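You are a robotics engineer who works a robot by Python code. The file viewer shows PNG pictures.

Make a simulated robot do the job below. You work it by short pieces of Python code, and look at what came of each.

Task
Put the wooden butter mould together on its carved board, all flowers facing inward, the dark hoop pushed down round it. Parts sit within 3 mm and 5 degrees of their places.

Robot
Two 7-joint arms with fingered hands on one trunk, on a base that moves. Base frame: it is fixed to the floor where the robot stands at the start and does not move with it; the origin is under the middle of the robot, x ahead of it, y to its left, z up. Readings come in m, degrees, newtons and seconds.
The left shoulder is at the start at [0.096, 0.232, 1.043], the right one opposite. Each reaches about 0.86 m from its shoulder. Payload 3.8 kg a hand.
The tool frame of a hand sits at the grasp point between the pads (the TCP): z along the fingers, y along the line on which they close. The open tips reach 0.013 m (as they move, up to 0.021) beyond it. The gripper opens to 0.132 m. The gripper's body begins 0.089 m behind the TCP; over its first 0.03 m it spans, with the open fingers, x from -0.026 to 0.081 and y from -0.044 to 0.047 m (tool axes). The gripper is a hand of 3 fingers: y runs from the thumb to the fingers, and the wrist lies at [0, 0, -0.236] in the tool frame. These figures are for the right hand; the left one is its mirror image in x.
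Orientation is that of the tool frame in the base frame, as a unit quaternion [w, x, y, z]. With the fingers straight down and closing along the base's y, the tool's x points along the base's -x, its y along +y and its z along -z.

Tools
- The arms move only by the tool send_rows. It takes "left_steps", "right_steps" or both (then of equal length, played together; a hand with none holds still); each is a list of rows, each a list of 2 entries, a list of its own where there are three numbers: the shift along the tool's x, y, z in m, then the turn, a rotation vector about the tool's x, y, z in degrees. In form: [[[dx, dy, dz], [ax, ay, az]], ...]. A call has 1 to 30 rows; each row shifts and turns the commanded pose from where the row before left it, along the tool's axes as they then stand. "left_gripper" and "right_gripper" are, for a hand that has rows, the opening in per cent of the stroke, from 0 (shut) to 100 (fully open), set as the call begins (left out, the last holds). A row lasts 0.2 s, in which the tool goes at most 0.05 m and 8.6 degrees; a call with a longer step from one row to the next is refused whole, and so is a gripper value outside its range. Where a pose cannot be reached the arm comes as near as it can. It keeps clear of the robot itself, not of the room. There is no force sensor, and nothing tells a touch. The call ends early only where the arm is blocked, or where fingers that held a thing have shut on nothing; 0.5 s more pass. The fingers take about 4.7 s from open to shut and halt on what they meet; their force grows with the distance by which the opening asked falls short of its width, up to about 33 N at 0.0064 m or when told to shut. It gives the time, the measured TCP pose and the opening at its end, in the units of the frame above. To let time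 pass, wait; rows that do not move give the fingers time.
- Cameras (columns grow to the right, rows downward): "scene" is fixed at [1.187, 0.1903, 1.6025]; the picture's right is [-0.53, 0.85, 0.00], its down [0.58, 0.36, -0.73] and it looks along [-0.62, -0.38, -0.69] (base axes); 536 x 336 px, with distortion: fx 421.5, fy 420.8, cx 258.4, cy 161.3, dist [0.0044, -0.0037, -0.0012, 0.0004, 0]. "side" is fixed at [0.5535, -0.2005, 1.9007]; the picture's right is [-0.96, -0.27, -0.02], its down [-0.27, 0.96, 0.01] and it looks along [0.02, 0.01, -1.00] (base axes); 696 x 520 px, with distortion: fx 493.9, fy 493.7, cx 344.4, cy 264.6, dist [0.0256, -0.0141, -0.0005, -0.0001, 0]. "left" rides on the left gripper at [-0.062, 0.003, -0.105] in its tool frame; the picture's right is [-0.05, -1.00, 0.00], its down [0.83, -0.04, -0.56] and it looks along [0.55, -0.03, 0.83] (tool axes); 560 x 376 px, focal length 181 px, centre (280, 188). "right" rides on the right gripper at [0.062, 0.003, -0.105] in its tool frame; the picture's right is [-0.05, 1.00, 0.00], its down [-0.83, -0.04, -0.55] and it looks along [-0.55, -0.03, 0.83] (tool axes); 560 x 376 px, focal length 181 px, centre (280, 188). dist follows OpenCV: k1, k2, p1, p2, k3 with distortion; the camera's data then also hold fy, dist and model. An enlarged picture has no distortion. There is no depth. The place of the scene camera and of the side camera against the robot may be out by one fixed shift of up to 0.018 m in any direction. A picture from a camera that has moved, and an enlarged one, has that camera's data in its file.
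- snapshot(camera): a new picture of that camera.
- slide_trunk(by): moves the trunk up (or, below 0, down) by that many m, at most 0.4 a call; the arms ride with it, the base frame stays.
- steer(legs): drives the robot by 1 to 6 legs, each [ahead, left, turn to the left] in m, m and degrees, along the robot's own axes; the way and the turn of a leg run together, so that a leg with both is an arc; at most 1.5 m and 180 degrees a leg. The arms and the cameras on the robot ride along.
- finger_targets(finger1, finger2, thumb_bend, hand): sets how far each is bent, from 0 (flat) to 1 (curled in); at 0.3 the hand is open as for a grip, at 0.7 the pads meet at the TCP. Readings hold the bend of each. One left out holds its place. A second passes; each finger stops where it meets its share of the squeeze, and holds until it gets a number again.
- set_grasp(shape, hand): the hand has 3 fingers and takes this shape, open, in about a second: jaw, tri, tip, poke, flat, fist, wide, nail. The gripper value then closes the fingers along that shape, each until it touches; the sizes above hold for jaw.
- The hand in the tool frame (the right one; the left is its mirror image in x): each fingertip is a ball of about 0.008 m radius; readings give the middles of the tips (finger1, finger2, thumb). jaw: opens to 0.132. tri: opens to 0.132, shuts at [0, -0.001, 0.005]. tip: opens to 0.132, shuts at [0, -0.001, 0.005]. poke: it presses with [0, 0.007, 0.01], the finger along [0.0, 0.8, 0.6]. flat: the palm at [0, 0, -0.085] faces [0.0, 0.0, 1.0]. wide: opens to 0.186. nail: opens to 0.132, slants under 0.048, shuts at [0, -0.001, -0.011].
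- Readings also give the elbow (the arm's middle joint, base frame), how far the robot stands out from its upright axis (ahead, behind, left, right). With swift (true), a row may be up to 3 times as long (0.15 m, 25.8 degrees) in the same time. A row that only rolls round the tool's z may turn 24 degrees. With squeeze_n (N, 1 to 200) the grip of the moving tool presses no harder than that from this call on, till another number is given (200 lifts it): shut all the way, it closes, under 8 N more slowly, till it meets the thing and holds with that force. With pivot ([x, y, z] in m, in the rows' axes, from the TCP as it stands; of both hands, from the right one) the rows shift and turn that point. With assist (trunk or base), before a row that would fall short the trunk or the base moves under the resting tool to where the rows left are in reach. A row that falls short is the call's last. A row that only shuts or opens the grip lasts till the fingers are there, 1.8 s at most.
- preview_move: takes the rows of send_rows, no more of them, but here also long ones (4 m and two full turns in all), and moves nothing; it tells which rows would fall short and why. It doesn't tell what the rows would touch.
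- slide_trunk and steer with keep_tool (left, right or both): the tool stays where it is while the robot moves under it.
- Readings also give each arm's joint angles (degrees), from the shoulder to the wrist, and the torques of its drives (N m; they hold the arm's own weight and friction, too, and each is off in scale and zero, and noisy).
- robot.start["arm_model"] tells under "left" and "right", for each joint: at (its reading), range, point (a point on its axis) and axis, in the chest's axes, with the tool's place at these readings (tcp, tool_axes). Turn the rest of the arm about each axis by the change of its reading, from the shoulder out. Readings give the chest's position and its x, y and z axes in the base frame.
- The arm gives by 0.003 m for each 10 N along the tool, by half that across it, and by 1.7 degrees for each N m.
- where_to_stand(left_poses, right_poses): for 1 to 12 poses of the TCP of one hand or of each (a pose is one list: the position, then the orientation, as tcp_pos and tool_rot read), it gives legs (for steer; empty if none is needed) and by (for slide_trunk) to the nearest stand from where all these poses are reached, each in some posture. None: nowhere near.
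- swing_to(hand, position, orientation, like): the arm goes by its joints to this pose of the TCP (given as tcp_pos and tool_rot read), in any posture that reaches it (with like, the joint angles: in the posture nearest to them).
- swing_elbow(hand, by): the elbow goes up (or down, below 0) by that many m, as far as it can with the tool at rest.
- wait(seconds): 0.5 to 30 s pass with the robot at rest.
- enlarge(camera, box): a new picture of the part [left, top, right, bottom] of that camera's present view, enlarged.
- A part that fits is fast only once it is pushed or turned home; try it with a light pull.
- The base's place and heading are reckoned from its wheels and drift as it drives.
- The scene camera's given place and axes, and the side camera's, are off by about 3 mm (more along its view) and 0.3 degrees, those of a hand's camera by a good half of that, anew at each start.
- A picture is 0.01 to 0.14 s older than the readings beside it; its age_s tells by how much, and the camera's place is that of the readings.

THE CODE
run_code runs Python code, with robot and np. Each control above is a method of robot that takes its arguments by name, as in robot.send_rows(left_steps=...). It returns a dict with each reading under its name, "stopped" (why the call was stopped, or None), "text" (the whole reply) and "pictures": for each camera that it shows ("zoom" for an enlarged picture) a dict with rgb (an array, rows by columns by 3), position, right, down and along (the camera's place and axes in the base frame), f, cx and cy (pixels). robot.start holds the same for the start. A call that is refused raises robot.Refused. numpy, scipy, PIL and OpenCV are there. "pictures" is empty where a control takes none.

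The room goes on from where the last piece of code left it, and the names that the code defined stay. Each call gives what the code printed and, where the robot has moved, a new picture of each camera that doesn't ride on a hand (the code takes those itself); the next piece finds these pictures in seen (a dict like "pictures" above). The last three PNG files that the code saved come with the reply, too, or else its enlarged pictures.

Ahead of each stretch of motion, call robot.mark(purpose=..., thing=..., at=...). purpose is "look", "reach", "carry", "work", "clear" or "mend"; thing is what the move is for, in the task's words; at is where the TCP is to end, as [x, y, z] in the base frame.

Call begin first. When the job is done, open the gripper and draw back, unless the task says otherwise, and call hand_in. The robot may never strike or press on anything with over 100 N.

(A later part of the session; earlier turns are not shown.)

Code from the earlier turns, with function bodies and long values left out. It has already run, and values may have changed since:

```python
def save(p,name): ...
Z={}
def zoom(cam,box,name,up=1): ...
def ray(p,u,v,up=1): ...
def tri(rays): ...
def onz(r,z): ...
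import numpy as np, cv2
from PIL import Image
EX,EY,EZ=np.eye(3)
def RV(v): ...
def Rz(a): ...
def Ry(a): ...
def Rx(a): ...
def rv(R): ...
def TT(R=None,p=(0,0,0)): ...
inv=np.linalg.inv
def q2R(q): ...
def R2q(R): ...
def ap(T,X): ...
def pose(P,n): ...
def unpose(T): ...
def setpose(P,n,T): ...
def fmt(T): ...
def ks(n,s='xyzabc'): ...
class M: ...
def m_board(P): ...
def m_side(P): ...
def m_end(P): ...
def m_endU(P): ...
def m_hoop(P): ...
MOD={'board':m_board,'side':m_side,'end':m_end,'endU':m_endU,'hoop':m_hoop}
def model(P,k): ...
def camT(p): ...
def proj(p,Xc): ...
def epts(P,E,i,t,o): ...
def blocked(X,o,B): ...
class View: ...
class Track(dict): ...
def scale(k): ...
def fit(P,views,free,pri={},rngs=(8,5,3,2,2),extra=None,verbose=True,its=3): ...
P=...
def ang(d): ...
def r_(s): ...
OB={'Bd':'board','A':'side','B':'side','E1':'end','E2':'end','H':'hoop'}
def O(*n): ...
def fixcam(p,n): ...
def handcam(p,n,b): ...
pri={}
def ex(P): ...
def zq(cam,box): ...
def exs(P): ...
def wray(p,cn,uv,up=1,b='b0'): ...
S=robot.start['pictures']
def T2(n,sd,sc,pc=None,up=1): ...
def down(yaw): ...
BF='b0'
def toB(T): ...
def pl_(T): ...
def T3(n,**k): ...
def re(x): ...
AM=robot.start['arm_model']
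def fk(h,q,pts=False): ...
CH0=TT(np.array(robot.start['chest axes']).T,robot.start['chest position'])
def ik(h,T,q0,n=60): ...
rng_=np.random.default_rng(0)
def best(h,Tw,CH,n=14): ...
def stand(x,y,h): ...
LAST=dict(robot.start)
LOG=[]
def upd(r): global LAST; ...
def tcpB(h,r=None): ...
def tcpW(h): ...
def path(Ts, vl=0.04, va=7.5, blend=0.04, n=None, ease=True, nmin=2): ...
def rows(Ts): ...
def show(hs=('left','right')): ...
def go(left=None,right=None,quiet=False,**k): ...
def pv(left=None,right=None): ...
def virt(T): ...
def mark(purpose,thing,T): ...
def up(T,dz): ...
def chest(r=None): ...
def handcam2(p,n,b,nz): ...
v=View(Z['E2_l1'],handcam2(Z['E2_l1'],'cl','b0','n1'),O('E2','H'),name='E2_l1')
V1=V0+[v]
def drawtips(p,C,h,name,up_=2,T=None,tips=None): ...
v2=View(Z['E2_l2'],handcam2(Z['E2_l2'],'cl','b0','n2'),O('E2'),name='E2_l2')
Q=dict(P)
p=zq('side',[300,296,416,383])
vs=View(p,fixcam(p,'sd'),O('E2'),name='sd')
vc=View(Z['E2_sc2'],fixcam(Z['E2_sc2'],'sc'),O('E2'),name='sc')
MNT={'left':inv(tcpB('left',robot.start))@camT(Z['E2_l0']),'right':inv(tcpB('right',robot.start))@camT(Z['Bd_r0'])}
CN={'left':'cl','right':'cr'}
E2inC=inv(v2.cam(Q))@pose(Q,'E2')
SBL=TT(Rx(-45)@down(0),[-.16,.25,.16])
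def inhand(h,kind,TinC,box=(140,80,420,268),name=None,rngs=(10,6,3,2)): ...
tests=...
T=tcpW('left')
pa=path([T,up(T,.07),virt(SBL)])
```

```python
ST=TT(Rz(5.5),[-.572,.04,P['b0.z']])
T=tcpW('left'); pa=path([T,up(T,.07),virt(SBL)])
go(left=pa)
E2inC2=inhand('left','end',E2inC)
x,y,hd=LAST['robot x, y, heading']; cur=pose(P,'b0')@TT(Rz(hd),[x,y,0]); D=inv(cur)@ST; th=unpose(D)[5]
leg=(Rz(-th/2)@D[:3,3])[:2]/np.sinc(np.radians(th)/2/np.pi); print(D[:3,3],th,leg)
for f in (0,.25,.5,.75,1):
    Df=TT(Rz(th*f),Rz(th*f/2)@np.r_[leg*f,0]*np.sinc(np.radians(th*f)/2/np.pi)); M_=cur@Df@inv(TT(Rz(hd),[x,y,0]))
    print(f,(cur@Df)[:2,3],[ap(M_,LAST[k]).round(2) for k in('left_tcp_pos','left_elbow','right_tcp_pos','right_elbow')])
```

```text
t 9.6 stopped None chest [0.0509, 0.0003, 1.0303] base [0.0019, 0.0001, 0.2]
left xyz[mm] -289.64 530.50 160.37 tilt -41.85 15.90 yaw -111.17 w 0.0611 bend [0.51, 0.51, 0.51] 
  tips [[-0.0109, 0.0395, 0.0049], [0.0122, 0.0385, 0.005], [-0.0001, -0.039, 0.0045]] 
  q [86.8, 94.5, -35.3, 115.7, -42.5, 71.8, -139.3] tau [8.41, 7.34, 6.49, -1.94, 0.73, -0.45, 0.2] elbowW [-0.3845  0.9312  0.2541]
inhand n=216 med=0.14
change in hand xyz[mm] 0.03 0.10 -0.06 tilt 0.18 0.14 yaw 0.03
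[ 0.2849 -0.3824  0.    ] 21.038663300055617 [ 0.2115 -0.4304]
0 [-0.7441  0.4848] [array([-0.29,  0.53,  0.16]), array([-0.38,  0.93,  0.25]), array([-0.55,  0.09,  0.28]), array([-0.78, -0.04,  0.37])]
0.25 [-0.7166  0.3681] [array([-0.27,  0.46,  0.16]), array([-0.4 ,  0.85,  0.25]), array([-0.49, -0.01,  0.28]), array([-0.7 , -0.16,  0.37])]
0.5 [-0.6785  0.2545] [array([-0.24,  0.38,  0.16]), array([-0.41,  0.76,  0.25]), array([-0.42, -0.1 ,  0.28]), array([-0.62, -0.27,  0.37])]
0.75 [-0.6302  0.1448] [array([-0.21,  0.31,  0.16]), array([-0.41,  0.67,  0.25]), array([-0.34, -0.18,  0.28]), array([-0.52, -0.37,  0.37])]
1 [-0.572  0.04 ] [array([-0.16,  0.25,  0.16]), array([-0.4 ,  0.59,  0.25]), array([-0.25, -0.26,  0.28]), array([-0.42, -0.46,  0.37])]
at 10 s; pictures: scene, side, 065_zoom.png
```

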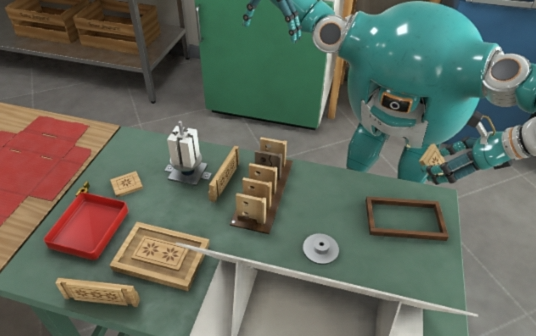

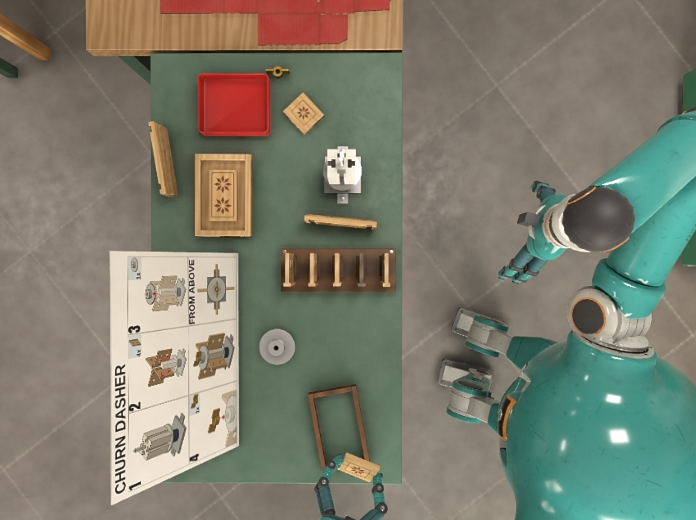

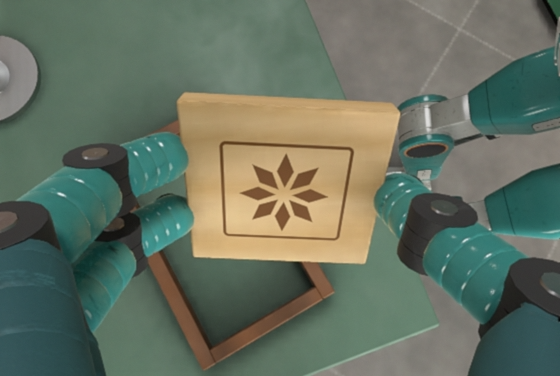

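```python
mark('reach','long side of the butter mould',TT(None,[-.25,-.26,.28]))
r=upd(robot.steer(legs=[[float(leg[0]),float(leg[1]),float(th)]])); show()
x,y,hd=LAST['robot x, y, heading']; print(fmt(pose(P,'b0')@TT(Rz(hd),[x,y,0])))
E2inC2=inhand('left','end',E2inC)
zoom('right',[0,0,560,376],'r1',2)
```

```text
t 13.5 stopped stopped in leg 1: the held thing left the tool; the commanded pose is now the measured one chest [0.1975, -0.2204, 1.0294] base [0.1498, -0.2314, 11.5]
left xyz[mm] -227.83 360.87 159.77 tilt -44.17 6.98 yaw -99.25 w 0.0092 bend [0.72, 0.72, 0.73] 
  tips [[-0.0117, 0.0043, 0.0018], [0.0114, 0.0047, 0.0021], [-0.0001, -0.0036, -0.0011]] 
  q [86.9, 94.4, -35.3, 115.6, -42.6, 72.0, -139.2] tau [7.72, 7.06, 6.18, -1.84, 0.6, -0.54, 0.14] elbowW [-0.4042  0.7338  0.2558]
right xyz[mm] -395.13 -124.75 279.87 tilt -0.02 -0.11 yaw -3.92 w 0.132 bend [0.3, 0.3, 0.3] 
  tips [[0.0126, 0.0742, 0.0052], [-0.0119, 0.0746, 0.0035], [0.0, -0.0755, 0.0038]] 
  q [60.3, 122.2, 17.8, 114.1, -39.5, 114.9, 139.9] tau [3.32, 8.55, 4.12, -3.13, -0.15, 0.01, 0.05] elbowW [-0.5925 -0.2971  0.3692]
xyz[mm] -664.53 221.81 -820.83 tilt 0.00 0.00 yaw -4.24
inhand n=3 med=0.67
change in hand xyz[mm] 4.24 8.51 4.53 tilt 1.94 -2.73 yaw 14.85
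r1 (376, 560, 3) 181.0 280.0 188.0
at 14 s; pictures: scene, side, r1.png
```

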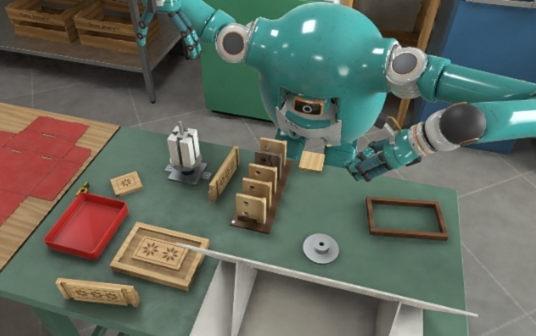

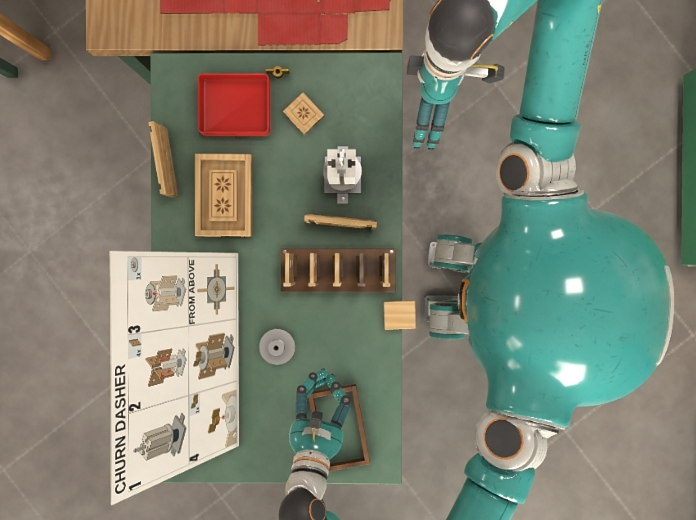

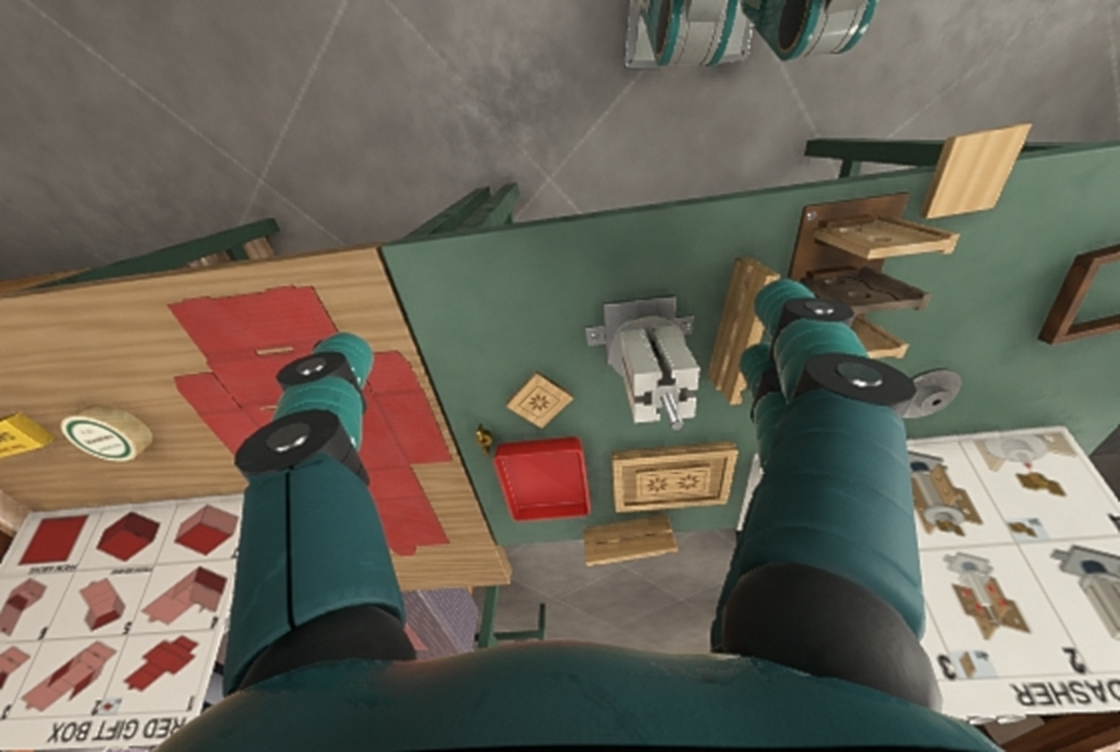

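```python
print(LOG[-1]['text'])
zoom('side',[340,270,456,357],'E2_sd3',1.5); zoom('scene',[268,132,358,188],'E2_sc3',2); zoom('right',[440,55,534,118],'E2_r3',2)
def refit(n,boxes,free='xyc',rngs=(8,5,3,2),commit=False):
    Q=P if commit else dict(P); vs=[]
    for cam,cn,box in zip(('side','scene'),('sd','sc'),boxes):
        p=zq(cam,box); vs.append(View(p,fixcam(p,cn),O(n),name=n+cn))
    old=pose(Q,n); fit(Q,vs,ks(n,free),{},rngs=rngs); print(n,fmt(pose(Q,n)),'| was',fmt(old)); return vs
refit('H',([275,380,405,478],[355,185,460,251])); refit('B',([282,180,398,267],[180,140,270,206]));
```

```text
time: 13.5
left_tcp_pos: [0.5324, 0.0209, 0.9806]
left_tool_rot: [0.285, 0.616, 0.69, -0.252]
left_width: 0.0092
left_shape: jaw
left_bend: [0.72, 0.72, 0.73]
left_fingertips: [[-0.0117, 0.0043, 0.0018], [0.0114, 0.0047, 0.0021], [-0.0001, -0.0036, -0.0011]]
left_joint angles: [86.9, 94.4, -35.3, 115.6, -42.6, 72.0, -139.2]
left_joint torques: [7.72, 7.06, 6.18, -1.84, 0.6, -0.54, 0.14]
left_elbow: [0.2615, 0.332, 1.0766]
right_tcp_pos: [0.5031, -0.4919, 1.1007]
right_tool_rot: [0.001, -0.103, 0.995, 0.0]
right_width: 0.132
right_shape: jaw
right_bend: [0.3, 0.3, 0.3]
right_fingertips: [[0.0126, 0.0742, 0.0052], [-0.0119, 0.0746, 0.0035], [0.0, -0.0755, 0.0038]]
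right_joint angles: [60.3, 122.2, 17.8, 114.1, -39.5, 114.9, 139.9]
right_joint torques: [3.32, 8.55, 4.12, -3.13, -0.15, 0.01, 0.05]
right_elbow: [0.3599, -0.7113, 1.19]
trunk travel left (down, up): [-0.331, 0.151]
robot x, y, heading: [0.1498, -0.2314, 11.5]
stands out: [0.496, 0.282, 0.596, 0.591]
chest position: [0.1975, -0.2204, 1.0294]
chest axes: [[0.8429, 0.1764, -0.5083], [-0.2048, 0.9788, 0.0], [0.4975, 0.1041, 0.8612]]
stopped in leg 1: the held thing left the tool; the commanded pose is now the measured one
E2_sd3 (517, 696, 3) 2936.2 29.7 -32.1
E2_sc3 (332, 536, 3) 2491.0 -54.7 173.3
E2_r3 (376, 560, 3) 1078.2 -953.2 792.7
Hsd n=321 med=0.25 | Hsc n=548 med=0.20
H xyz[mm] -252.40 502.31 0.00 tilt 0.00 0.00 yaw 10.74 | was xyz[mm] -252.37 502.17 0.00 tilt 0.00 0.00 yaw 10.73
Bsd n=278 med=0.15 | Bsc n=400 med=0.16
B xyz[mm] -253.17 63.89 0.00 tilt 0.00 0.00 yaw 84.94 | was xyz[mm] -253.18 63.91 0.00 tilt 0.00 0.00 yaw 84.94
at 14 s; pictures: E2_sd3.png, E2_sc3.png, E2_r3.png
```

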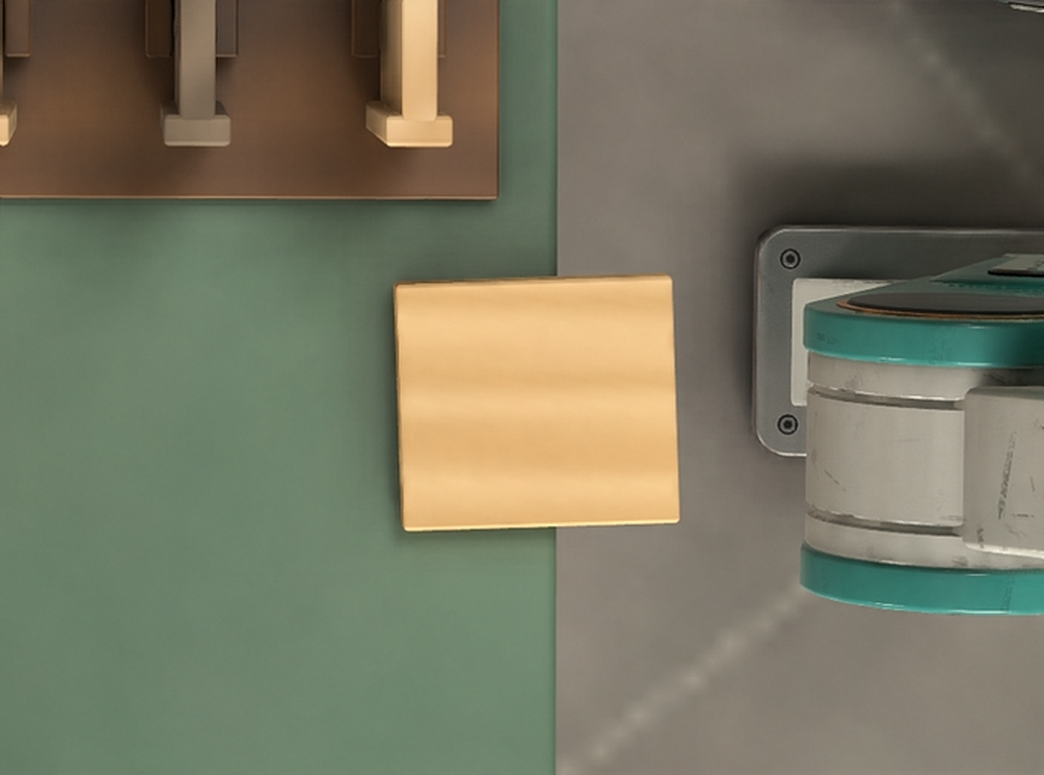

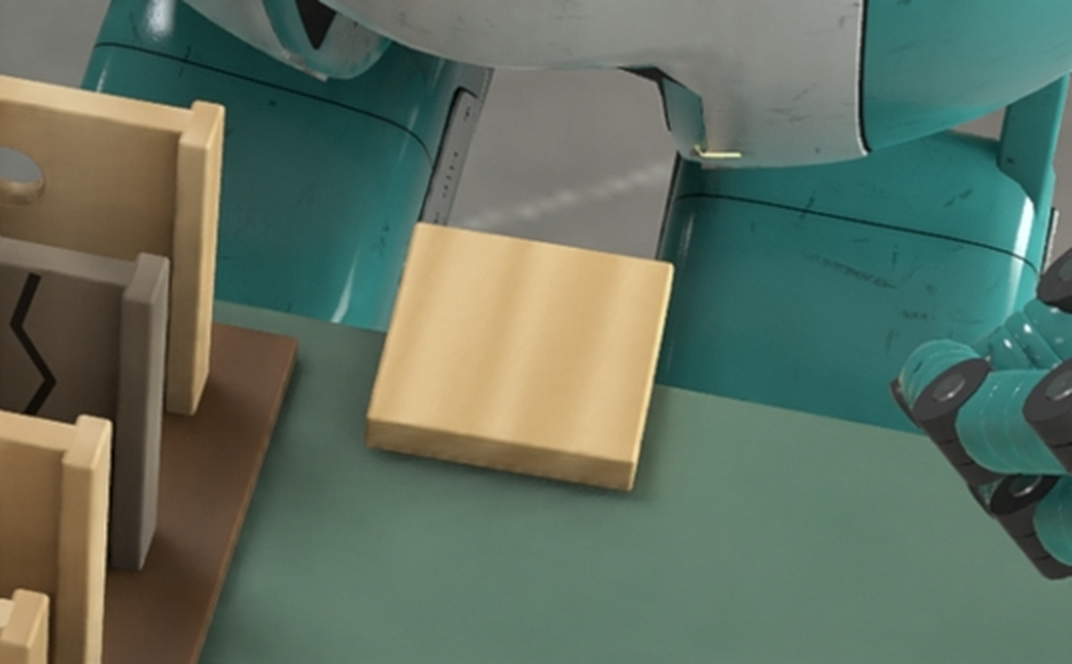

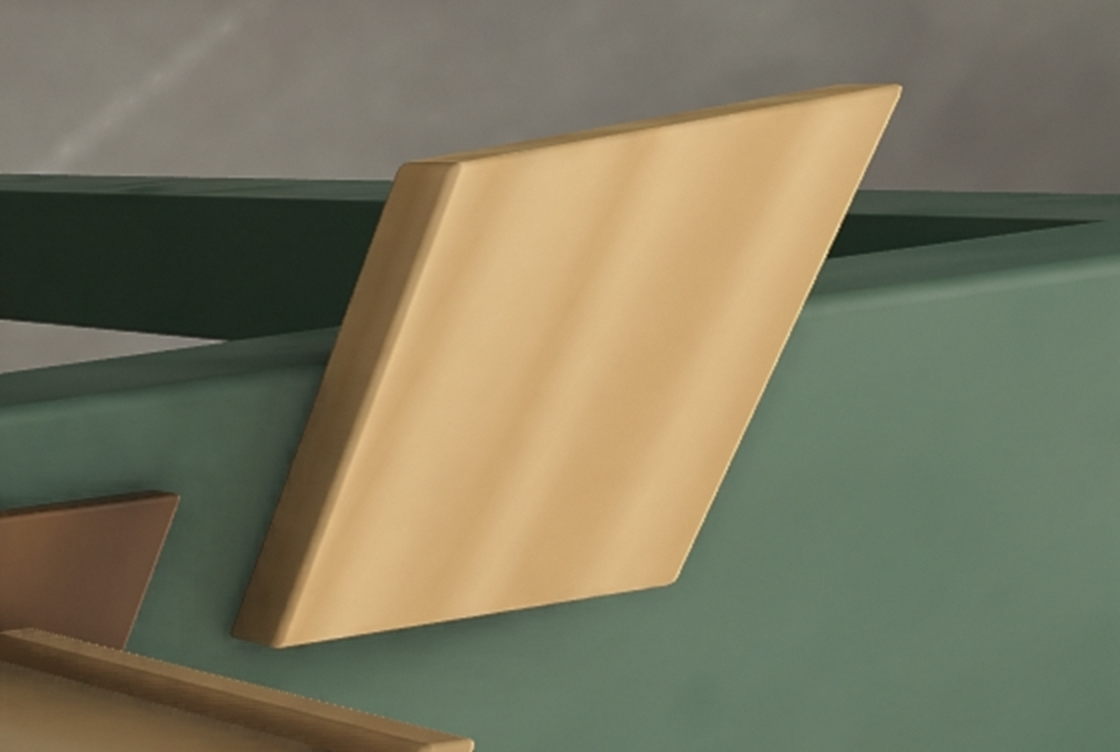

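```python
c1=onz(wray(Z['E2_sd3'],'sd',(396,285),1.5),.01); c2=onz(wray(Z['E2_sd3'],'sd',(680,522),1.5),.01)
def m_blank(P):
    m=M(); hx,hy,t=P['eh'],P['ew'],P['et']; m.rect(hx,hy,t,1); m.rect(hx,hy,0,-1); m.verts(hx,hy,0,t); m.b=[[-hx,-hy,0,hx,hy,t]]; return m.done()
MOD['blank']=m_blank; OB['E2f']='blank'
setpose(P,'E2f',TT(Rz(92),[*((c1+c2)/2)[:2],0]))
vs=refit('E2f',([340,270,456,357],[268,132,358,188]),commit=True)
print('table edge',onz(wray(Z['E2_sd3'],'sd',(557,100),1.5),0),onz(wray(Z['E2_sd3'],'sd',(556,700),1.5),0))
x,y,hd=LAST['robot x, y, heading']; CHn=pose(P,'b0')@chest()
def pinch(al,pitch=0):
    z=Rz(al)@(-EY); R=np.array([np.cross(EZ,z),EZ,z]).T@Rx(pitch)
    c=np.array([-.3995,P['E2f.y']+.016,.005]); return TT(R,c-R[:,2]*.005)
def allsol(h,Tw,CH,n=40):
    lo,hi=np.array(AM[h]['range']).T; out=[]
    for i in range(n):
        q,e,m,ps=ik(h,inv(CH)@Tw,lo+(hi-lo)*rng_.uniform(.1,.9,7))
        if e<5e-4: out.append((m,q,ap(CH,ps[3])))
    out.sort(key=lambda x:-x[0])
    for m,q,el in out[:8]: print('   m %.0f'%m,np.round(q),np.round(el,2))
for nm,CH in (('now',CHn),('final',ST@CH0)):
    for al in (18,):
        print(nm,al); allsol('left',pinch(al),CH)
```

```text
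E2fsd n=148 med=0.29 | E2fsc n=84 med=0.29
E2f xyz[mm] -382.22 256.66 0.00 tilt 0.00 0.00 yaw 92.25 | was xyz[mm] -382.22 256.50 0.00 tilt 0.00 0.00 yaw 92.00
table edge [-0.3873  0.1833  0.    ] [-0.3882  0.3302  0.    ]
now 18
final 18
   m 12 [-49.  84.  15. 132.   4.  57.  27.] [-0.63  0.59  0.24]
   m 12 [-47.  81.  15. 132.   1.  57.  31.] [-0.65  0.59  0.23]
   m 12 [-46.  80.  15. 132.  -1.  57.  33.] [-0.65  0.59  0.23]
   m 11 [-41.  69.  17. 133. -12.  59.  46.] [-0.7   0.57  0.2 ]
   m 11 [-41. 126. -17. 133.  40.  75. -18.] [-0.42  0.58  0.29]
   m 11 [-36.  58.  20. 133. -23.  62.  60.] [-0.73  0.54  0.15]
   m 11 [-36.  58.  20. 133. -23.  62.  60.] [-0.73  0.54  0.15]
   m 11 [-32.  49.  22. 133. -31.  67.  70.] [-0.75  0.51  0.12]
at 14 s; pictures: 078_zoom.png, 079_zoom.png
```

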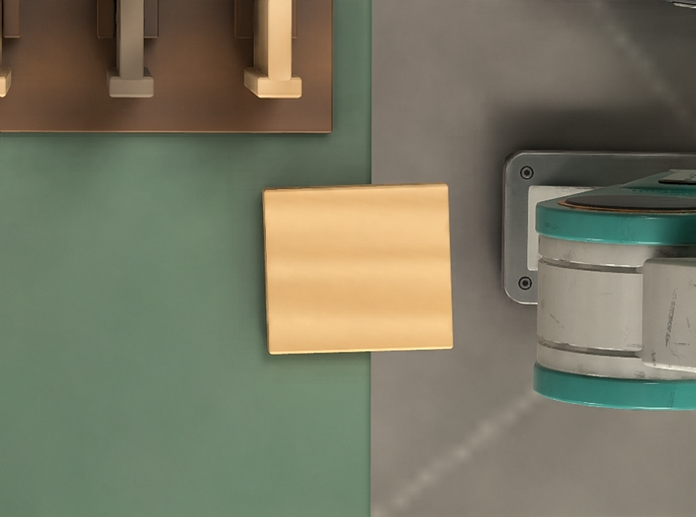

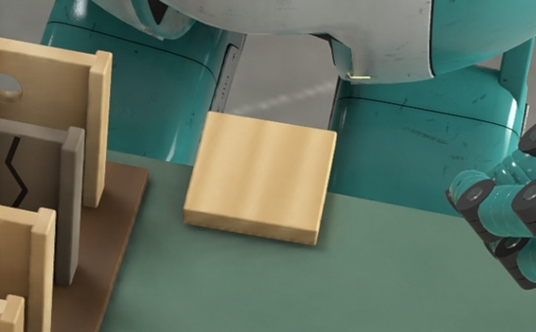

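```python
def baseW():
    x,y,hd=LAST['robot x, y, heading']; return pose(P,BF)@TT(Rz(hd),[x,y,0])
def virt(T): return baseW()@inv(ST)@T
def back(T,d): return T@TT(None,[0,0,-d])
def ikc(h,T,q0,n=40,k=0.5):
    q=np.array(q0,float); lo,hi=np.array(AM[h]['range']).T
    for it in range(n):
        Tt,ps,axs=fk(h,q,True); e=np.r_[T[:3,3]-Tt[:3,3],0.3*cv2.Rodrigues(T[:3,:3]@Tt[:3,:3].T)[0].ravel()]
        J=np.vstack([np.cross(axs,Tt[:3,3]-ps).T,0.3*axs.T]); Jp=J.T@inv(J@J.T+1e-4*np.eye(6))
        g=(np.maximum(0,lo+20-q)-np.maximum(0,q-hi+20))*k*(it<n-8)
        dq=np.degrees(Jp@e)+(np.eye(7)-Jp@J)@g; q=np.clip(q+dq*min(1,10/max(np.abs(dq).max(),1e-9)),lo,hi)
    return q,np.linalg.norm(e),ps
def follow(h,Ts,CH,q=None,step=2):
    q=LAST[h+'_joint angles'] if q is None else q
    for i,T in enumerate(Ts):
        q,e,ps=ikc(h,inv(CH)@T,q)
        if i%step==0 or i==len(Ts)-1: print(i,T[:3,3].round(2),'e%.1f'%(e*1e3),np.round(q),'elbow',ap(CH,ps[3]).round(2),'j6',ap(CH,ps[5]).round(2))
    return q
Pn=pinch(18); T0=ST@inv(baseW())@tcpW('left')
pre=back(Pn,.045); pre2=TT(None,[-.025,0,.06])@pre
pa=path([T0,pre2,pre,Pn])
q=follow('left',pa,ST@CH0)
pv(left=[virt(t) for t in pa]);
```

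```text
0 [-0.17  0.25  0.16] e0.0 [  86.   96.  -35.  116.  -42.   72. -140.] elbow [-0.4   0.59  0.26] j6 [-0.17  0.42  0.33]
2 [-0.2   0.26  0.15] e0.0 [  78.  112.  -37.  126.  -30.   56. -162.] elbow [-0.48  0.59  0.31] j6 [-0.22  0.43  0.31]
4 [-0.24  0.27  0.13] e1.0 [ 157.  129. -119.  138.  -42.   56. -172.] elbow [-0.55  0.6   0.24] j6 [-0.29  0.45  0.27]
6 [-0.28  0.28  0.12] e53.9 [ 170.  147. -127.  144.  -52.   69. -172.] elbow [-0.6   0.58  0.15] j6 [-0.34  0.46  0.25]
8 [-0.33  0.29  0.1 ] e150.5 [ 168.  147. -122.  144.  -53.   76. -172.] elbow [-0.6   0.58  0.16] j6 [-0.35  0.47  0.26]
10 [-0.37  0.3   0.09] e240.0 [ 169.  147. -116.  144.  -53.   84. -172.] elbow [-0.6   0.58  0.16] j6 [-0.35  0.47  0.28]
12 [-0.41  0.31  0.07] e332.9 [ 170.  147. -108.  144.  -51.   94. -172.] elbow [-0.6   0.58  0.16] j6 [-0.37  0.47  0.31]
14 [-0.43  0.32  0.04] e392.8 [ 170.  147. -109.  144.  -56.   93. -172.] elbow [-0.6   0.58  0.16] j6 [-0.37  0.47  0.31]
16 [-0.4   0.29  0.01] e483.0 [ 140.  147. -134.  144.  -67.   64. -172.] elbow [-0.65  0.56  0.21] j6 [-0.37  0.48  0.14]
17 [-0.4   0.28  0.  ] e516.3 [ 135.  147. -137.  144.  -66.   61. -172.] elbow [-0.66  0.56  0.22] j6 [-0.39  0.48  0.12]
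preview: [17] left hand would fall short: row 8, 9, 10, 11, 12, 13, 14, 15, 16, 17 (row 8: joint 4, 7 at its end (1 is at the shoulder); short by 0.026 m and 7.0 degrees; another posture of the arm reaches the last pose; with assist the robot looks for a place from which the rows are in reach)
left fingertips at the last pose, as now bent (base frame): [[0.285, 0.014, 0.832], [0.307, 0.024, 0.832], [0.296, 0.02, 0.817]]
at 14 s; pictures: scene, side
```

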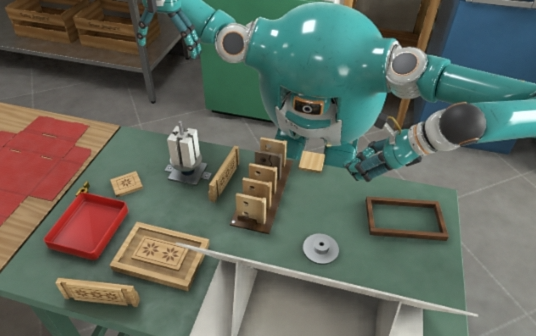

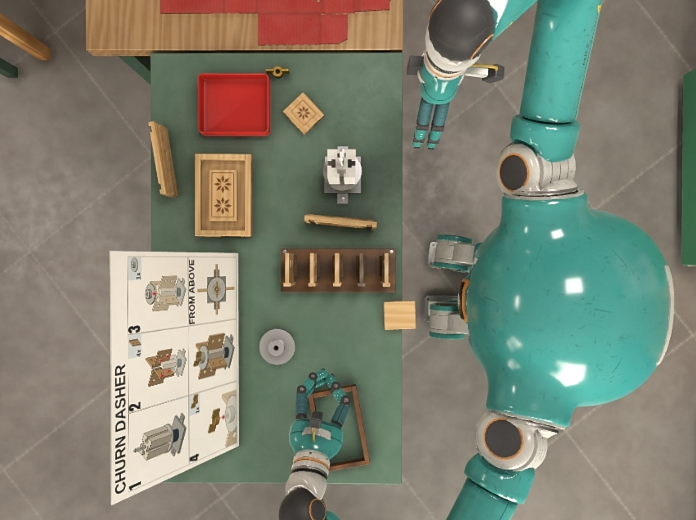

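```python
FULL={'side':(696,520),'scene':(536,336),'left':(560,376),'right':(560,376)}
def boxfor(cam,Xw,mg=6,Q=None):
    Q=Q or P; W_,H_=FULL[cam]
    if cam in('side','scene'): p=S[cam]; C=fixcam(p,'sd' if cam=='side' else 'sc')(Q)
    else: p=S[cam]; C=tcpW(cam)@MNT[cam]@pose(Q,CN[cam])
    Xc=ap(inv(C),Xw); Xc[:,2]=np.maximum(Xc[:,2],.01); uv=proj(p,Xc); lo=np.clip(uv.min(0)-mg,0,[W_,H_]); hi=np.clip(uv.max(0)+mg,0,[W_,H_]); c=(lo+hi)/2
    w=min(W_,max(hi[0]-lo[0],(hi[1]-lo[1])*W_/H_,W_/6)); hh=np.array([w,w*H_/W_])/2; c=np.clip(c,hh,np.array([W_,H_])-hh)
    return [*(c-hh),*(c+hh)]
def corners(n,Q=None):
    Q=Q or P; B=model(Q,OB[n])[1]; lo=B[:,:3].min(0); hi=B[:,3:].max(0)
    return ap(pose(Q,n),[[x,y,z] for x in(lo[0],hi[0]) for y in(lo[1],hi[1]) for z in(lo[2],hi[2])])
def register(new,h,objs,rngs=(16,10,6,3,2),nz='nx'):
    global BF
    if new!=BF: setpose(P,new,pose(P,BF))
    old=pose(P,BF); BF=new; vs=[]
    for n in objs:
        p=zq(h,boxfor(h,corners(n),25)); vs.append(View(p,handcam2(p,CN[h],new,nz),O(n),name=n))
    fit(P,vs,ks(new,'xyc'),{},rngs=rngs); fit(P,vs,ks(new,'xyc')+ks(nz),pri,rngs=(3,2))
    print('drift at board',fmt(pose(P,new)@inv(old)),'noise',fmt(pose(P,nz))); return vs
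vs=register('b1','right',['Bd','E1'],nz='nr1'); vs[0].draw(P,'a.png'); print(fmt(baseW()))
D=inv(baseW())@ST; th=unpose(D)[5]; leg=(Rz(-th/2)@D[:3,3])[:2]/np.sinc(np.radians(th)/2/np.pi); print(leg,th)
```

```text
Bd n=626 med=0.19 | E1 n=186 med=0.25
Bd n=626 med=0.18 | E1 n=186 med=0.09
drift at board xyz[mm] -2.11 -1.02 0.00 tilt 0.00 0.00 yaw -0.11 noise xyz[mm] -0.00 -0.11 0.16 tilt -0.00 -0.07 yaw -0.04
xyz[mm] -666.19 222.12 -820.83 tilt 0.00 0.00 yaw -4.35
[ 0.0925 -0.1833] 9.852454449496843
at 14 s; pictures: a.png
```

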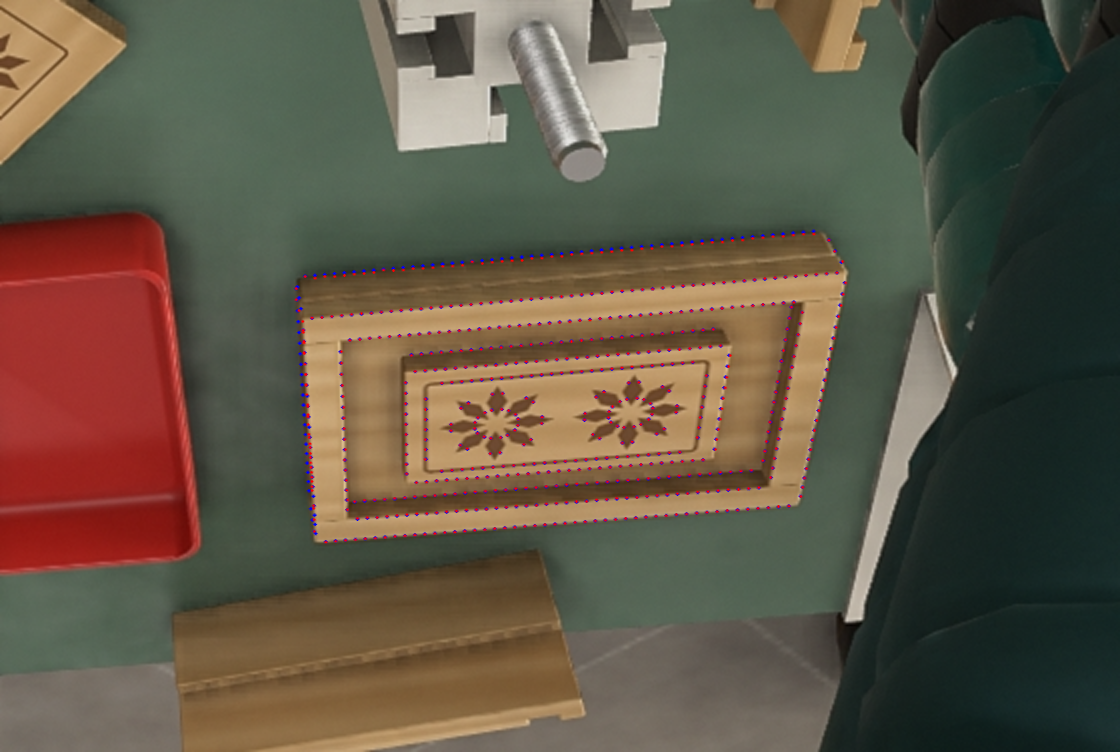

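```python
mark('reach','long side of the butter mould',TT(None,[-.25,-.26,.28]))
r=upd(robot.steer(legs=[[float(leg[0]),float(leg[1]),float(th)]]))
vs=register('b2','right',['Bd','E1'],nz='nr2',rngs=(25,16,10,6,3,2)); vs[0].draw(P,'a.png'); print(fmt(baseW())); show(); VR2=vs
```

```text
Bd n=453 med=0.16 | E1 n=174 med=0.11
Bd n=453 med=0.15 | E1 n=174 med=0.10
drift at board xyz[mm] -0.27 0.38 0.00 tilt 0.00 0.00 yaw -0.06 noise xyz[mm] 0.00 -0.00 0.00 tilt 0.05 0.02 yaw 0.01
xyz[mm] -572.78 46.16 -820.83 tilt 0.00 0.00 yaw 5.39
t 16.2 stopped None chest [0.3353, -0.3575, 1.0299] base [0.2882, -0.376, 21.3]
left xyz[mm] -162.30 254.31 158.97 tilt -44.77 -0.21 yaw -90.00 w 0.0003 bend [0.72, 0.72, 0.7] 
  tips [[-0.012, 0.0033, 0.0046], [0.0121, 0.0043, 0.0046], [0.0, -0.0047, 0.0029]] 
  q [86.9, 94.4, -35.3, 115.6, -42.6, 72.0, -139.2] tau [7.52, 6.84, 6.17, -1.76, 0.66, -0.57, 0.1] elbowW [-0.3952  0.5949  0.2522]
right xyz[mm] -249.04 -251.38 278.67 tilt -0.01 -0.11 yaw 5.41 w 0.132 bend [0.3, 0.3, 0.3] 
  tips [[0.0126, 0.0742, 0.0052], [-0.0119, 0.0746, 0.0035], [0.0, -0.0755, 0.0038]] 
  q [60.3, 122.3, 17.8, 114.1, -39.5, 114.9, 139.9] tau [3.84, 8.22, 4.09, -2.97, -0.19, 0.01, 0.09] elbowW [-0.4139 -0.455   0.3676]
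at 16 s; pictures: scene, side, a.png
```

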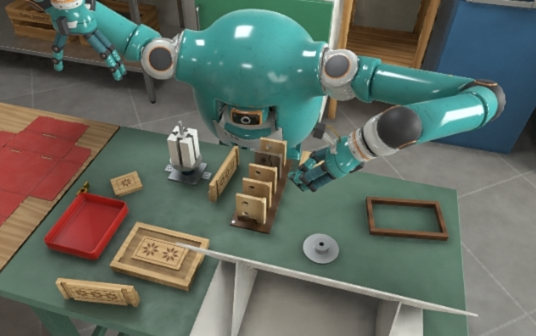

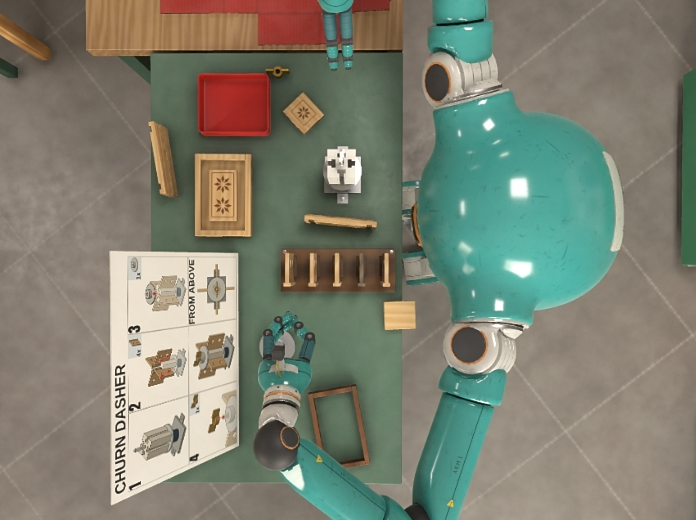

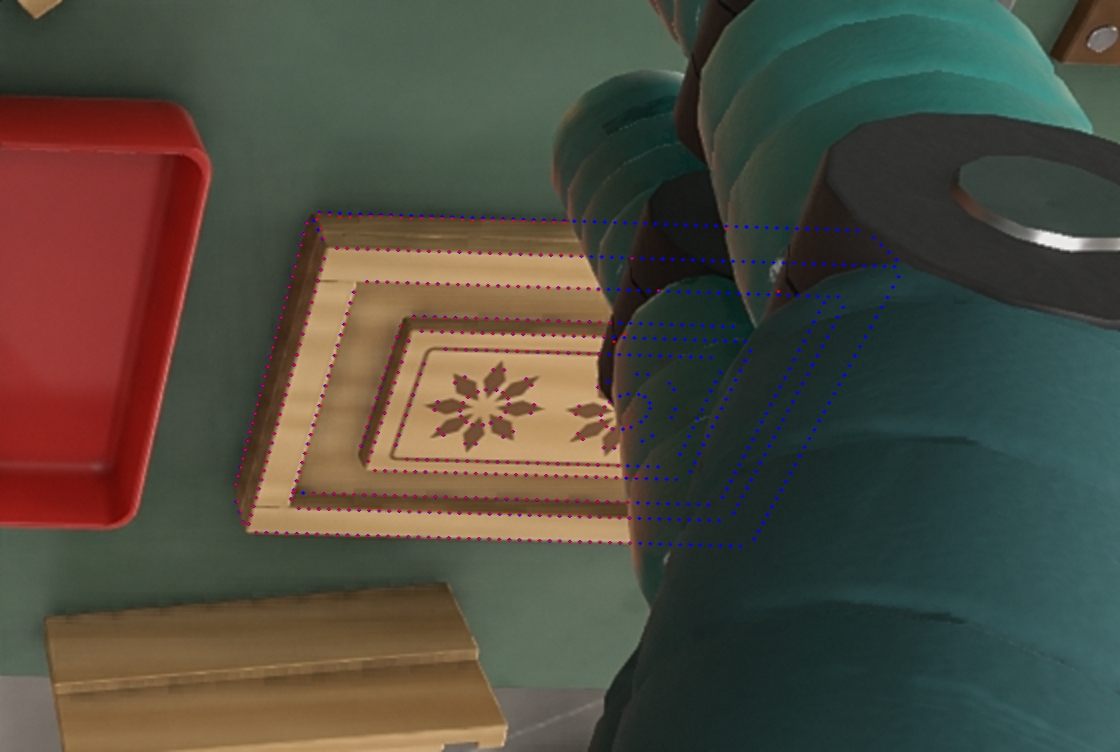

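```python
gA=TT(down(P['A.c']+180),ap(pose(P,'A'),[-.006,0,.054]))
pa=path([tcpW('right'),TT(None,[-.01,-.005,.06])@gA,up(gA,.028)])
r=pv(right=pa); follow('right',pa,pose(P,BF)@chest(),step=3)
if 'every row is in reach' in r['text']:
    mark('reach','long side of the butter mould',gA)
    go(right=pa,right_gripper=26)
    print('goal',fmt(up(gA,.028)@TT(down(90).T)))
    zoom('right',[70,10,490,292],'A_r1',2)
```

```text
preview: [15] right hand would fall short: row 9, 10, 11, 12, 13, 14 (row 9: joint 2 at its end (1 is at the shoulder); short by 0.009 m and 2.0 degrees; another posture of the arm reaches the last pose; with assist the robot looks for a place from which the rows are in reach)
right fingertips at the last pose, as now bent (base frame): [[0.93, -0.341, 0.898], [0.919, -0.32, 0.898], [1.059, -0.267, 0.899]]
0 [-0.25 -0.25  0.28] e0.0 [ 67. 134.   2. 115. -36. 107. 129.] elbow [-0.46 -0.43  0.41] j6 [-0.25 -0.25  0.51]
3 [-0.18 -0.22  0.25] e0.0 [ 33. 131.  29. 108. -43. 100. 113.] elbow [-0.39 -0.42  0.41] j6 [-0.18 -0.22  0.48]
6 [-0.09 -0.18  0.21] e0.0 [-11. 136.  65.  95. -55.  97.  93.] elbow [-0.3  -0.38  0.39] j6 [-0.09 -0.18  0.44]
9 [-0.01 -0.13  0.17] e14.6 [-35. 147.  84.  76. -65.  98.  66.] elbow [-0.24 -0.33  0.35] j6 [-0.   -0.15  0.41]
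12 [ 0.08 -0.09  0.13] e171.1 [-44. 147.  89.  54. -70.  97.  36.] elbow [-0.22 -0.33  0.32] j6 [ 0.06 -0.26  0.39]
15 [ 0.13 -0.07  0.08] e251.6 [-49. 147.  87.  46. -71.  92.  25.] elbow [-0.22 -0.34  0.31] j6 [ 0.07 -0.3   0.36]
at 16 s; pictures: scene, side
```

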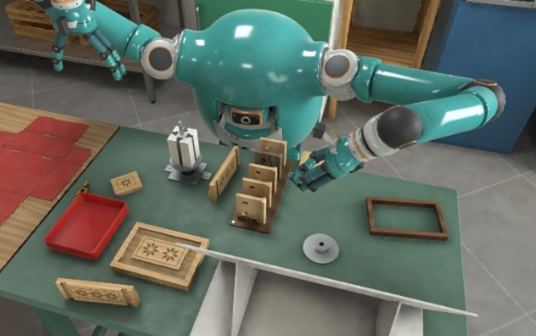

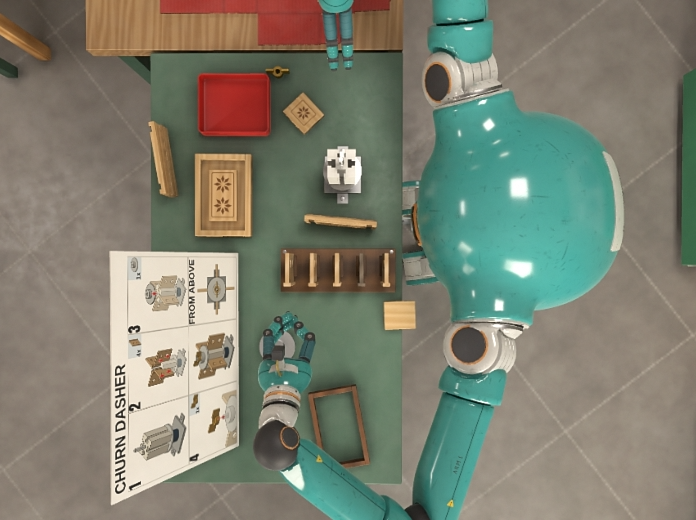

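```python
def CHW(): return pose(P,BF)@chest()
def jpath(h,q1,q0=None,n=8):
    q0=np.array(LAST[h+'_joint angles'] if q0 is None else q0)
    for f in np.linspace(0,1,n+1):
        T,ps,_=fk(h,q0+(np.array(q1)-q0)*f,True); T=CHW()@T; print('%.2f'%f,'tcp',T[:3,3].round(3),'z',T[:3,2].round(2),'y',T[:3,1].round(2),'elbow',ap(CHW(),ps[3]).round(2),'j6',ap(CHW(),ps[5]).round(2))
q1,e,ps=ikc('right',inv(CHW())@up(gA,.04),[126,44,-77,43,-84,99,24]); print(q1,e); jpath('right',q1)
for via in ([-.22,-.25,.14],[-.18,-.23,.14],[-.2,-.19,.17],[-.24,-.25,.11]):
    pa=path([tcpW('right'),TT(down(125),via),TT(None,[-.02,-.01,.06])@gA,up(gA,.028)]); r=robot.preview_move(right_steps=rows(pa)); print(via,len(pa),r['text'].split('\n')[0][:150])
```

```text
[129.276   44.1418 -84.7089  42.715  -77.5238  96.5495  22.905 ] 2.3714374201337736e-16
0.00 tcp [-0.25  -0.252  0.279] z [ 0. -0. -1.] y [-0.09  1.   -0.  ] elbow [-0.41 -0.46  0.37] j6 [-0.25 -0.25  0.52]
0.12 tcp [-0.193 -0.265  0.27 ] z [-0.    0.24 -0.97] y [-0.24  0.94  0.23] elbow [-0.38 -0.47  0.32] j6 [-0.19 -0.32  0.5 ]
0.25 tcp [-0.132 -0.266  0.246] z [-0.02  0.41 -0.91] y [-0.39  0.83  0.39] elbow [-0.34 -0.47  0.28] j6 [-0.13 -0.36  0.46]
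0.38 tcp [-0.072 -0.25   0.211] z [-0.07  0.51 -0.86] y [-0.54  0.71  0.46] elbow [-0.29 -0.46  0.26] j6 [-0.06 -0.37  0.41]
0.50 tcp [-0.018 -0.217  0.171] z [-0.12  0.53 -0.84] y [-0.68  0.57  0.46] elbow [-0.25 -0.43  0.24] j6 [ 0.01 -0.34  0.37]
0.62 tcp [ 0.026 -0.173  0.131] z [-0.16  0.49 -0.86] y [-0.81  0.43  0.4 ] elbow [-0.2  -0.38  0.23] j6 [ 0.06 -0.29  0.33]
0.75 tcp [ 0.061 -0.128  0.099] z [-0.17  0.38 -0.91] y [-0.92  0.26  0.28] elbow [-0.17 -0.33  0.24] j6 [ 0.1  -0.22  0.31]
0.88 tcp [ 0.093 -0.093  0.083] z [-0.12  0.21 -0.97] y [-0.99  0.07  0.14] elbow [-0.15 -0.27  0.26] j6 [ 0.12 -0.14  0.31]
1.00 tcp [ 0.125 -0.071  0.094] z [-0.  0. -1.] y [-0.99 -0.17 -0.  ] elbow [-0.14 -0.2   0.29] j6 [ 0.13 -0.07  0.33]
[-0.22, -0.25, 0.14] 17 every row is in reach
[-0.18, -0.23, 0.14] 17 right hand would fall short: row 11, 12, 13, 14, 15, 16 (row 11: joint 2 at its end (1 is at the shoulder); short by 0.02 m and 4.0 degrees; another p
[-0.2, -0.19, 0.17] 17 right hand would fall short: row 11, 12, 13, 14, 15, 16 (row 11: joint 2 at its end (1 is at the shoulder); short by 0.026 m and 5.0 degrees; another 
[-0.24, -0.25, 0.11] 18 every row is in reach
at 16 s; pictures: scene, side
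```

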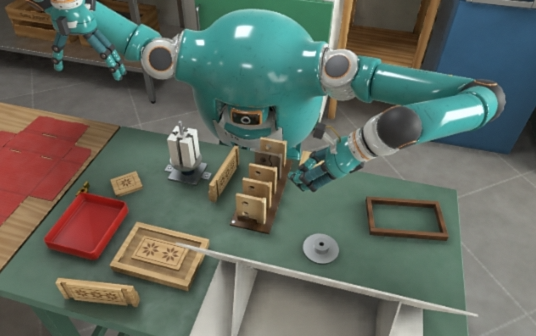

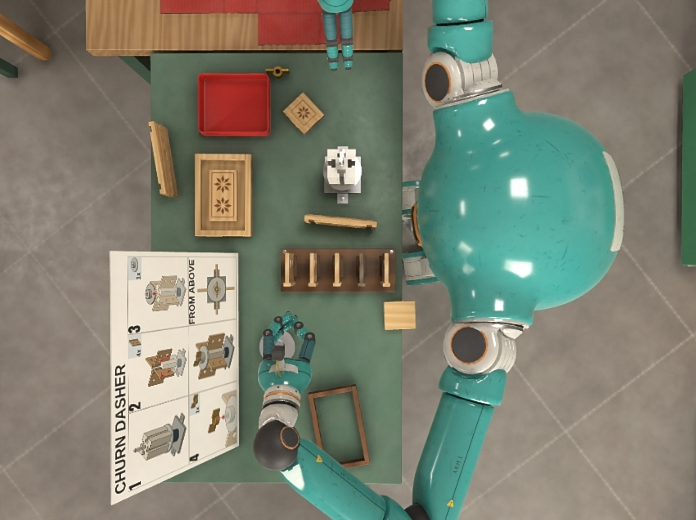

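```python
def okp(**k):
    r=robot.preview_move(**{h+'_steps':rows(v) for h,v in k.items()}); t=r['text'].split('\n')[0]; print(len(list(k.values())[0])-1,t[:260]); return 'every row is in reach' in t
pa=path([tcpW('right'),TT(down(125),[-.225,-.25,.13]),TT(None,[-.02,-.01,.055])@gA,up(gA,.028)],blend=.05)
if okp(right=pa):
    mark('reach','long side of the butter mould',gA)
    go(right=pa,right_gripper=26)
    print('goal',fmt(up(gA,.028)@TT(down(90).T)))
    zoom('right',[70,10,490,292],'A_r1',2)
```

```text
16 every row is in reach
t 20.0 stopped None chest [0.3358, -0.3583, 1.0305] base [0.2885, -0.3763, 21.3]
right xyz[mm] 124.81 -71.78 81.77 tilt 0.01 0.16 yaw 99.67 w 0.0341 bend [0.6, 0.6, 0.6] 
  tips [[0.0123, 0.0249, 0.005], [-0.012, 0.025, 0.0043], [0.0, -0.026, 0.004]] 
  q [122.5, 43.4, -68.1, 44.5, -91.2, 101.6, 24.4] tau [17.8, 5.01, 5.08, 0.49, -0.27, -0.04, 0.12] elbowW [-0.1329 -0.2094  0.2613]
goal xyz[mm] 125.25 -70.86 82.00 tilt 0.00 0.00 yaw 99.51
A_r1 (376, 560, 3) 241.3 280.0 237.3
at 20 s; pictures: scene, side, A_r1.png
```

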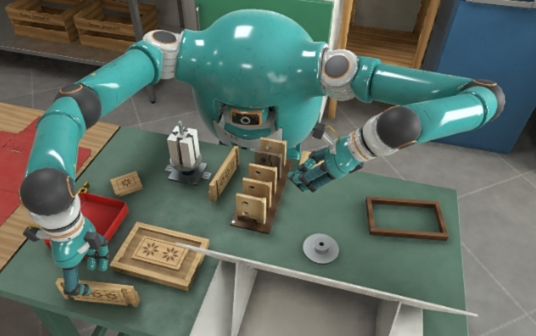

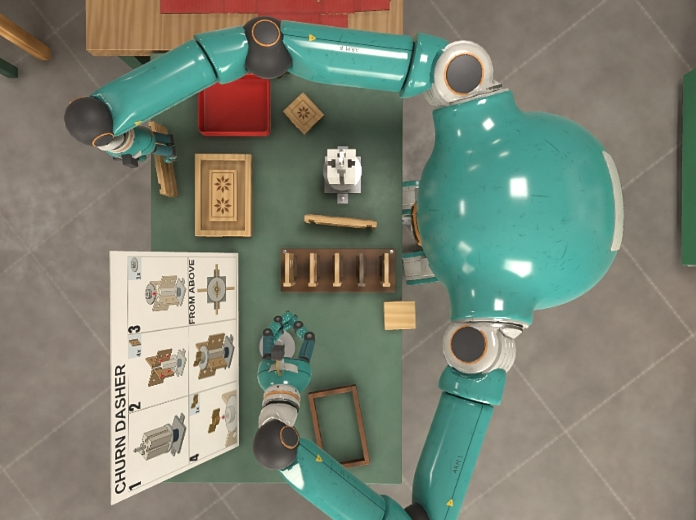

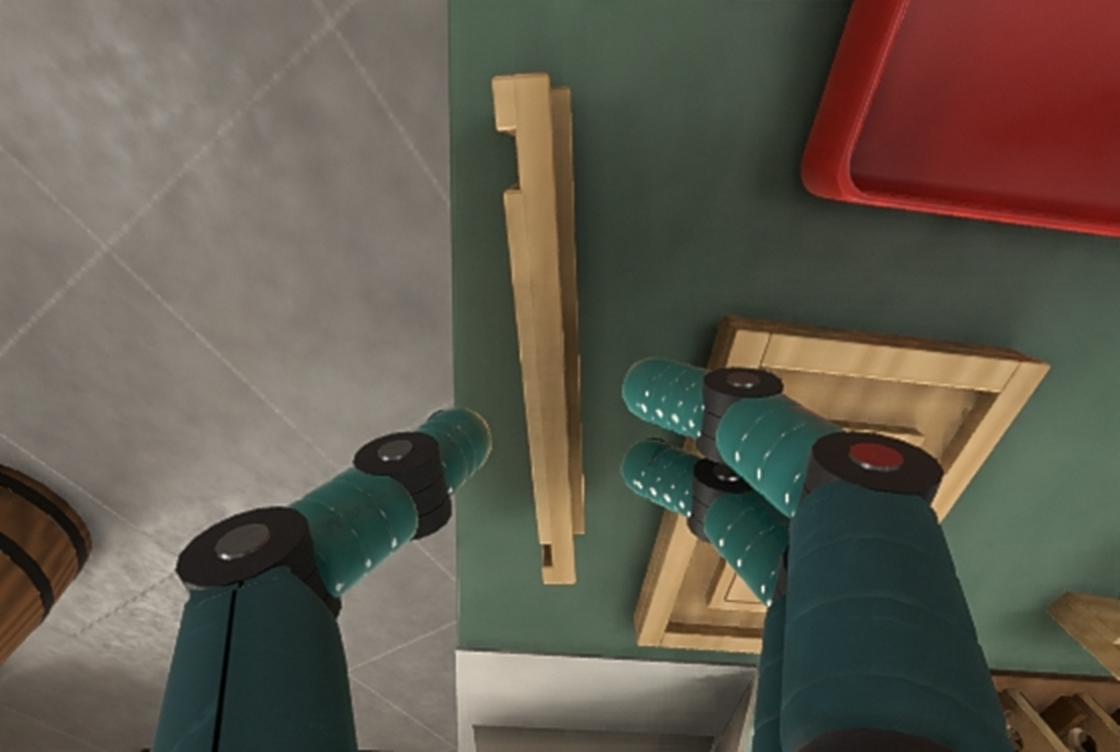

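```python
vA1=View(Z['A_r1'],handcam2(Z['A_r1'],'cr','b2','n3'),O('A','Bd'),name='A_r1')
fit(P,[vA1],ks('n3'),{},rngs=(8,5,3,2)); print(fmt(pose(P,'n3')))
VALL=V1+VR2+[vA1]; NZ=['n1','nl0','nr0','nr2','n3']
P0=dict(P)
def calib():
    fr=ks('cl')+ks('cr')+ks('b2','xyzc')+sum([ks(n) for n in NZ],[])
    pr=dict(pri); pr['b2.z']=(P['b0.z'],0.001)
    Q=dict(P)
    for n in('A','B','E1','E2','H','Bd'): setpose(Q,n,pose(P0,n))
    fit(Q,[v for v in VALL if not v.name.endswith(('_sd','_sc'))],fr,pr,rngs=(3,2),verbose=False)
    for k in fr: P[k]=Q[k]
    for n in ['cl','cr','b2']+NZ[-2:]: print(n,fmt(pose(P,n)))
calib(); show(['right'])
TIPS=lambda w:[[.0115,w/2+.0083,.005],[-.0115,w/2+.0083,.005],[0,-w/2-.0088,.004]]
drawtips(Z['A_r1'],vA1.cam(P),'right','a.png',tips=TIPS(.0341)); p=zq('scene',[40,245,150,314]); drawtips(p,fixcam(p,'sc')(P),'right','b.png',tips=TIPS(.0341))
print(fmt(inv(pose(P,'A'))@tcpW('right')@TT(down(180).T)))
```

```text
A_r1 n=367 med=0.20
xyz[mm] 0.37 -0.51 1.54 tilt -0.10 0.04 yaw 0.09
cl xyz[mm] -1.46 -1.12 0.95 tilt -0.06 0.18 yaw 0.13
cr xyz[mm] 0.76 0.93 -1.22 tilt -0.03 0.01 yaw 0.10
b2 xyz[mm] -747.68 486.71 -821.36 tilt 0.00 0.00 yaw -15.89
nr2 xyz[mm] -0.10 0.19 -0.12 tilt -0.00 0.02 yaw 0.01
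n3 xyz[mm] 0.09 -0.10 0.34 tilt -0.00 -0.04 yaw 0.03
t 20.0 stopped None chest [0.3358, -0.3583, 1.0305] base [0.2885, -0.3763, 21.3]
right xyz[mm] 124.22 -71.49 81.24 tilt 0.01 0.16 yaw 99.69 w 0.0341 bend [0.6, 0.6, 0.6] 
  tips [[0.0123, 0.0249, 0.005], [-0.012, 0.025, 0.0043], [0.0, -0.026, 0.004]] 
  q [122.5, 43.4, -68.1, 44.5, -91.2, 101.6, 24.4] tau [17.8, 5.01, 5.08, 0.49, -0.27, -0.04, 0.12] elbowW [-0.1334 -0.2092  0.2607]
xyz[mm] -7.13 -0.45 81.24 tilt 0.04 0.16 yaw 0.17
at 20 s; pictures: a.png, b.png
```

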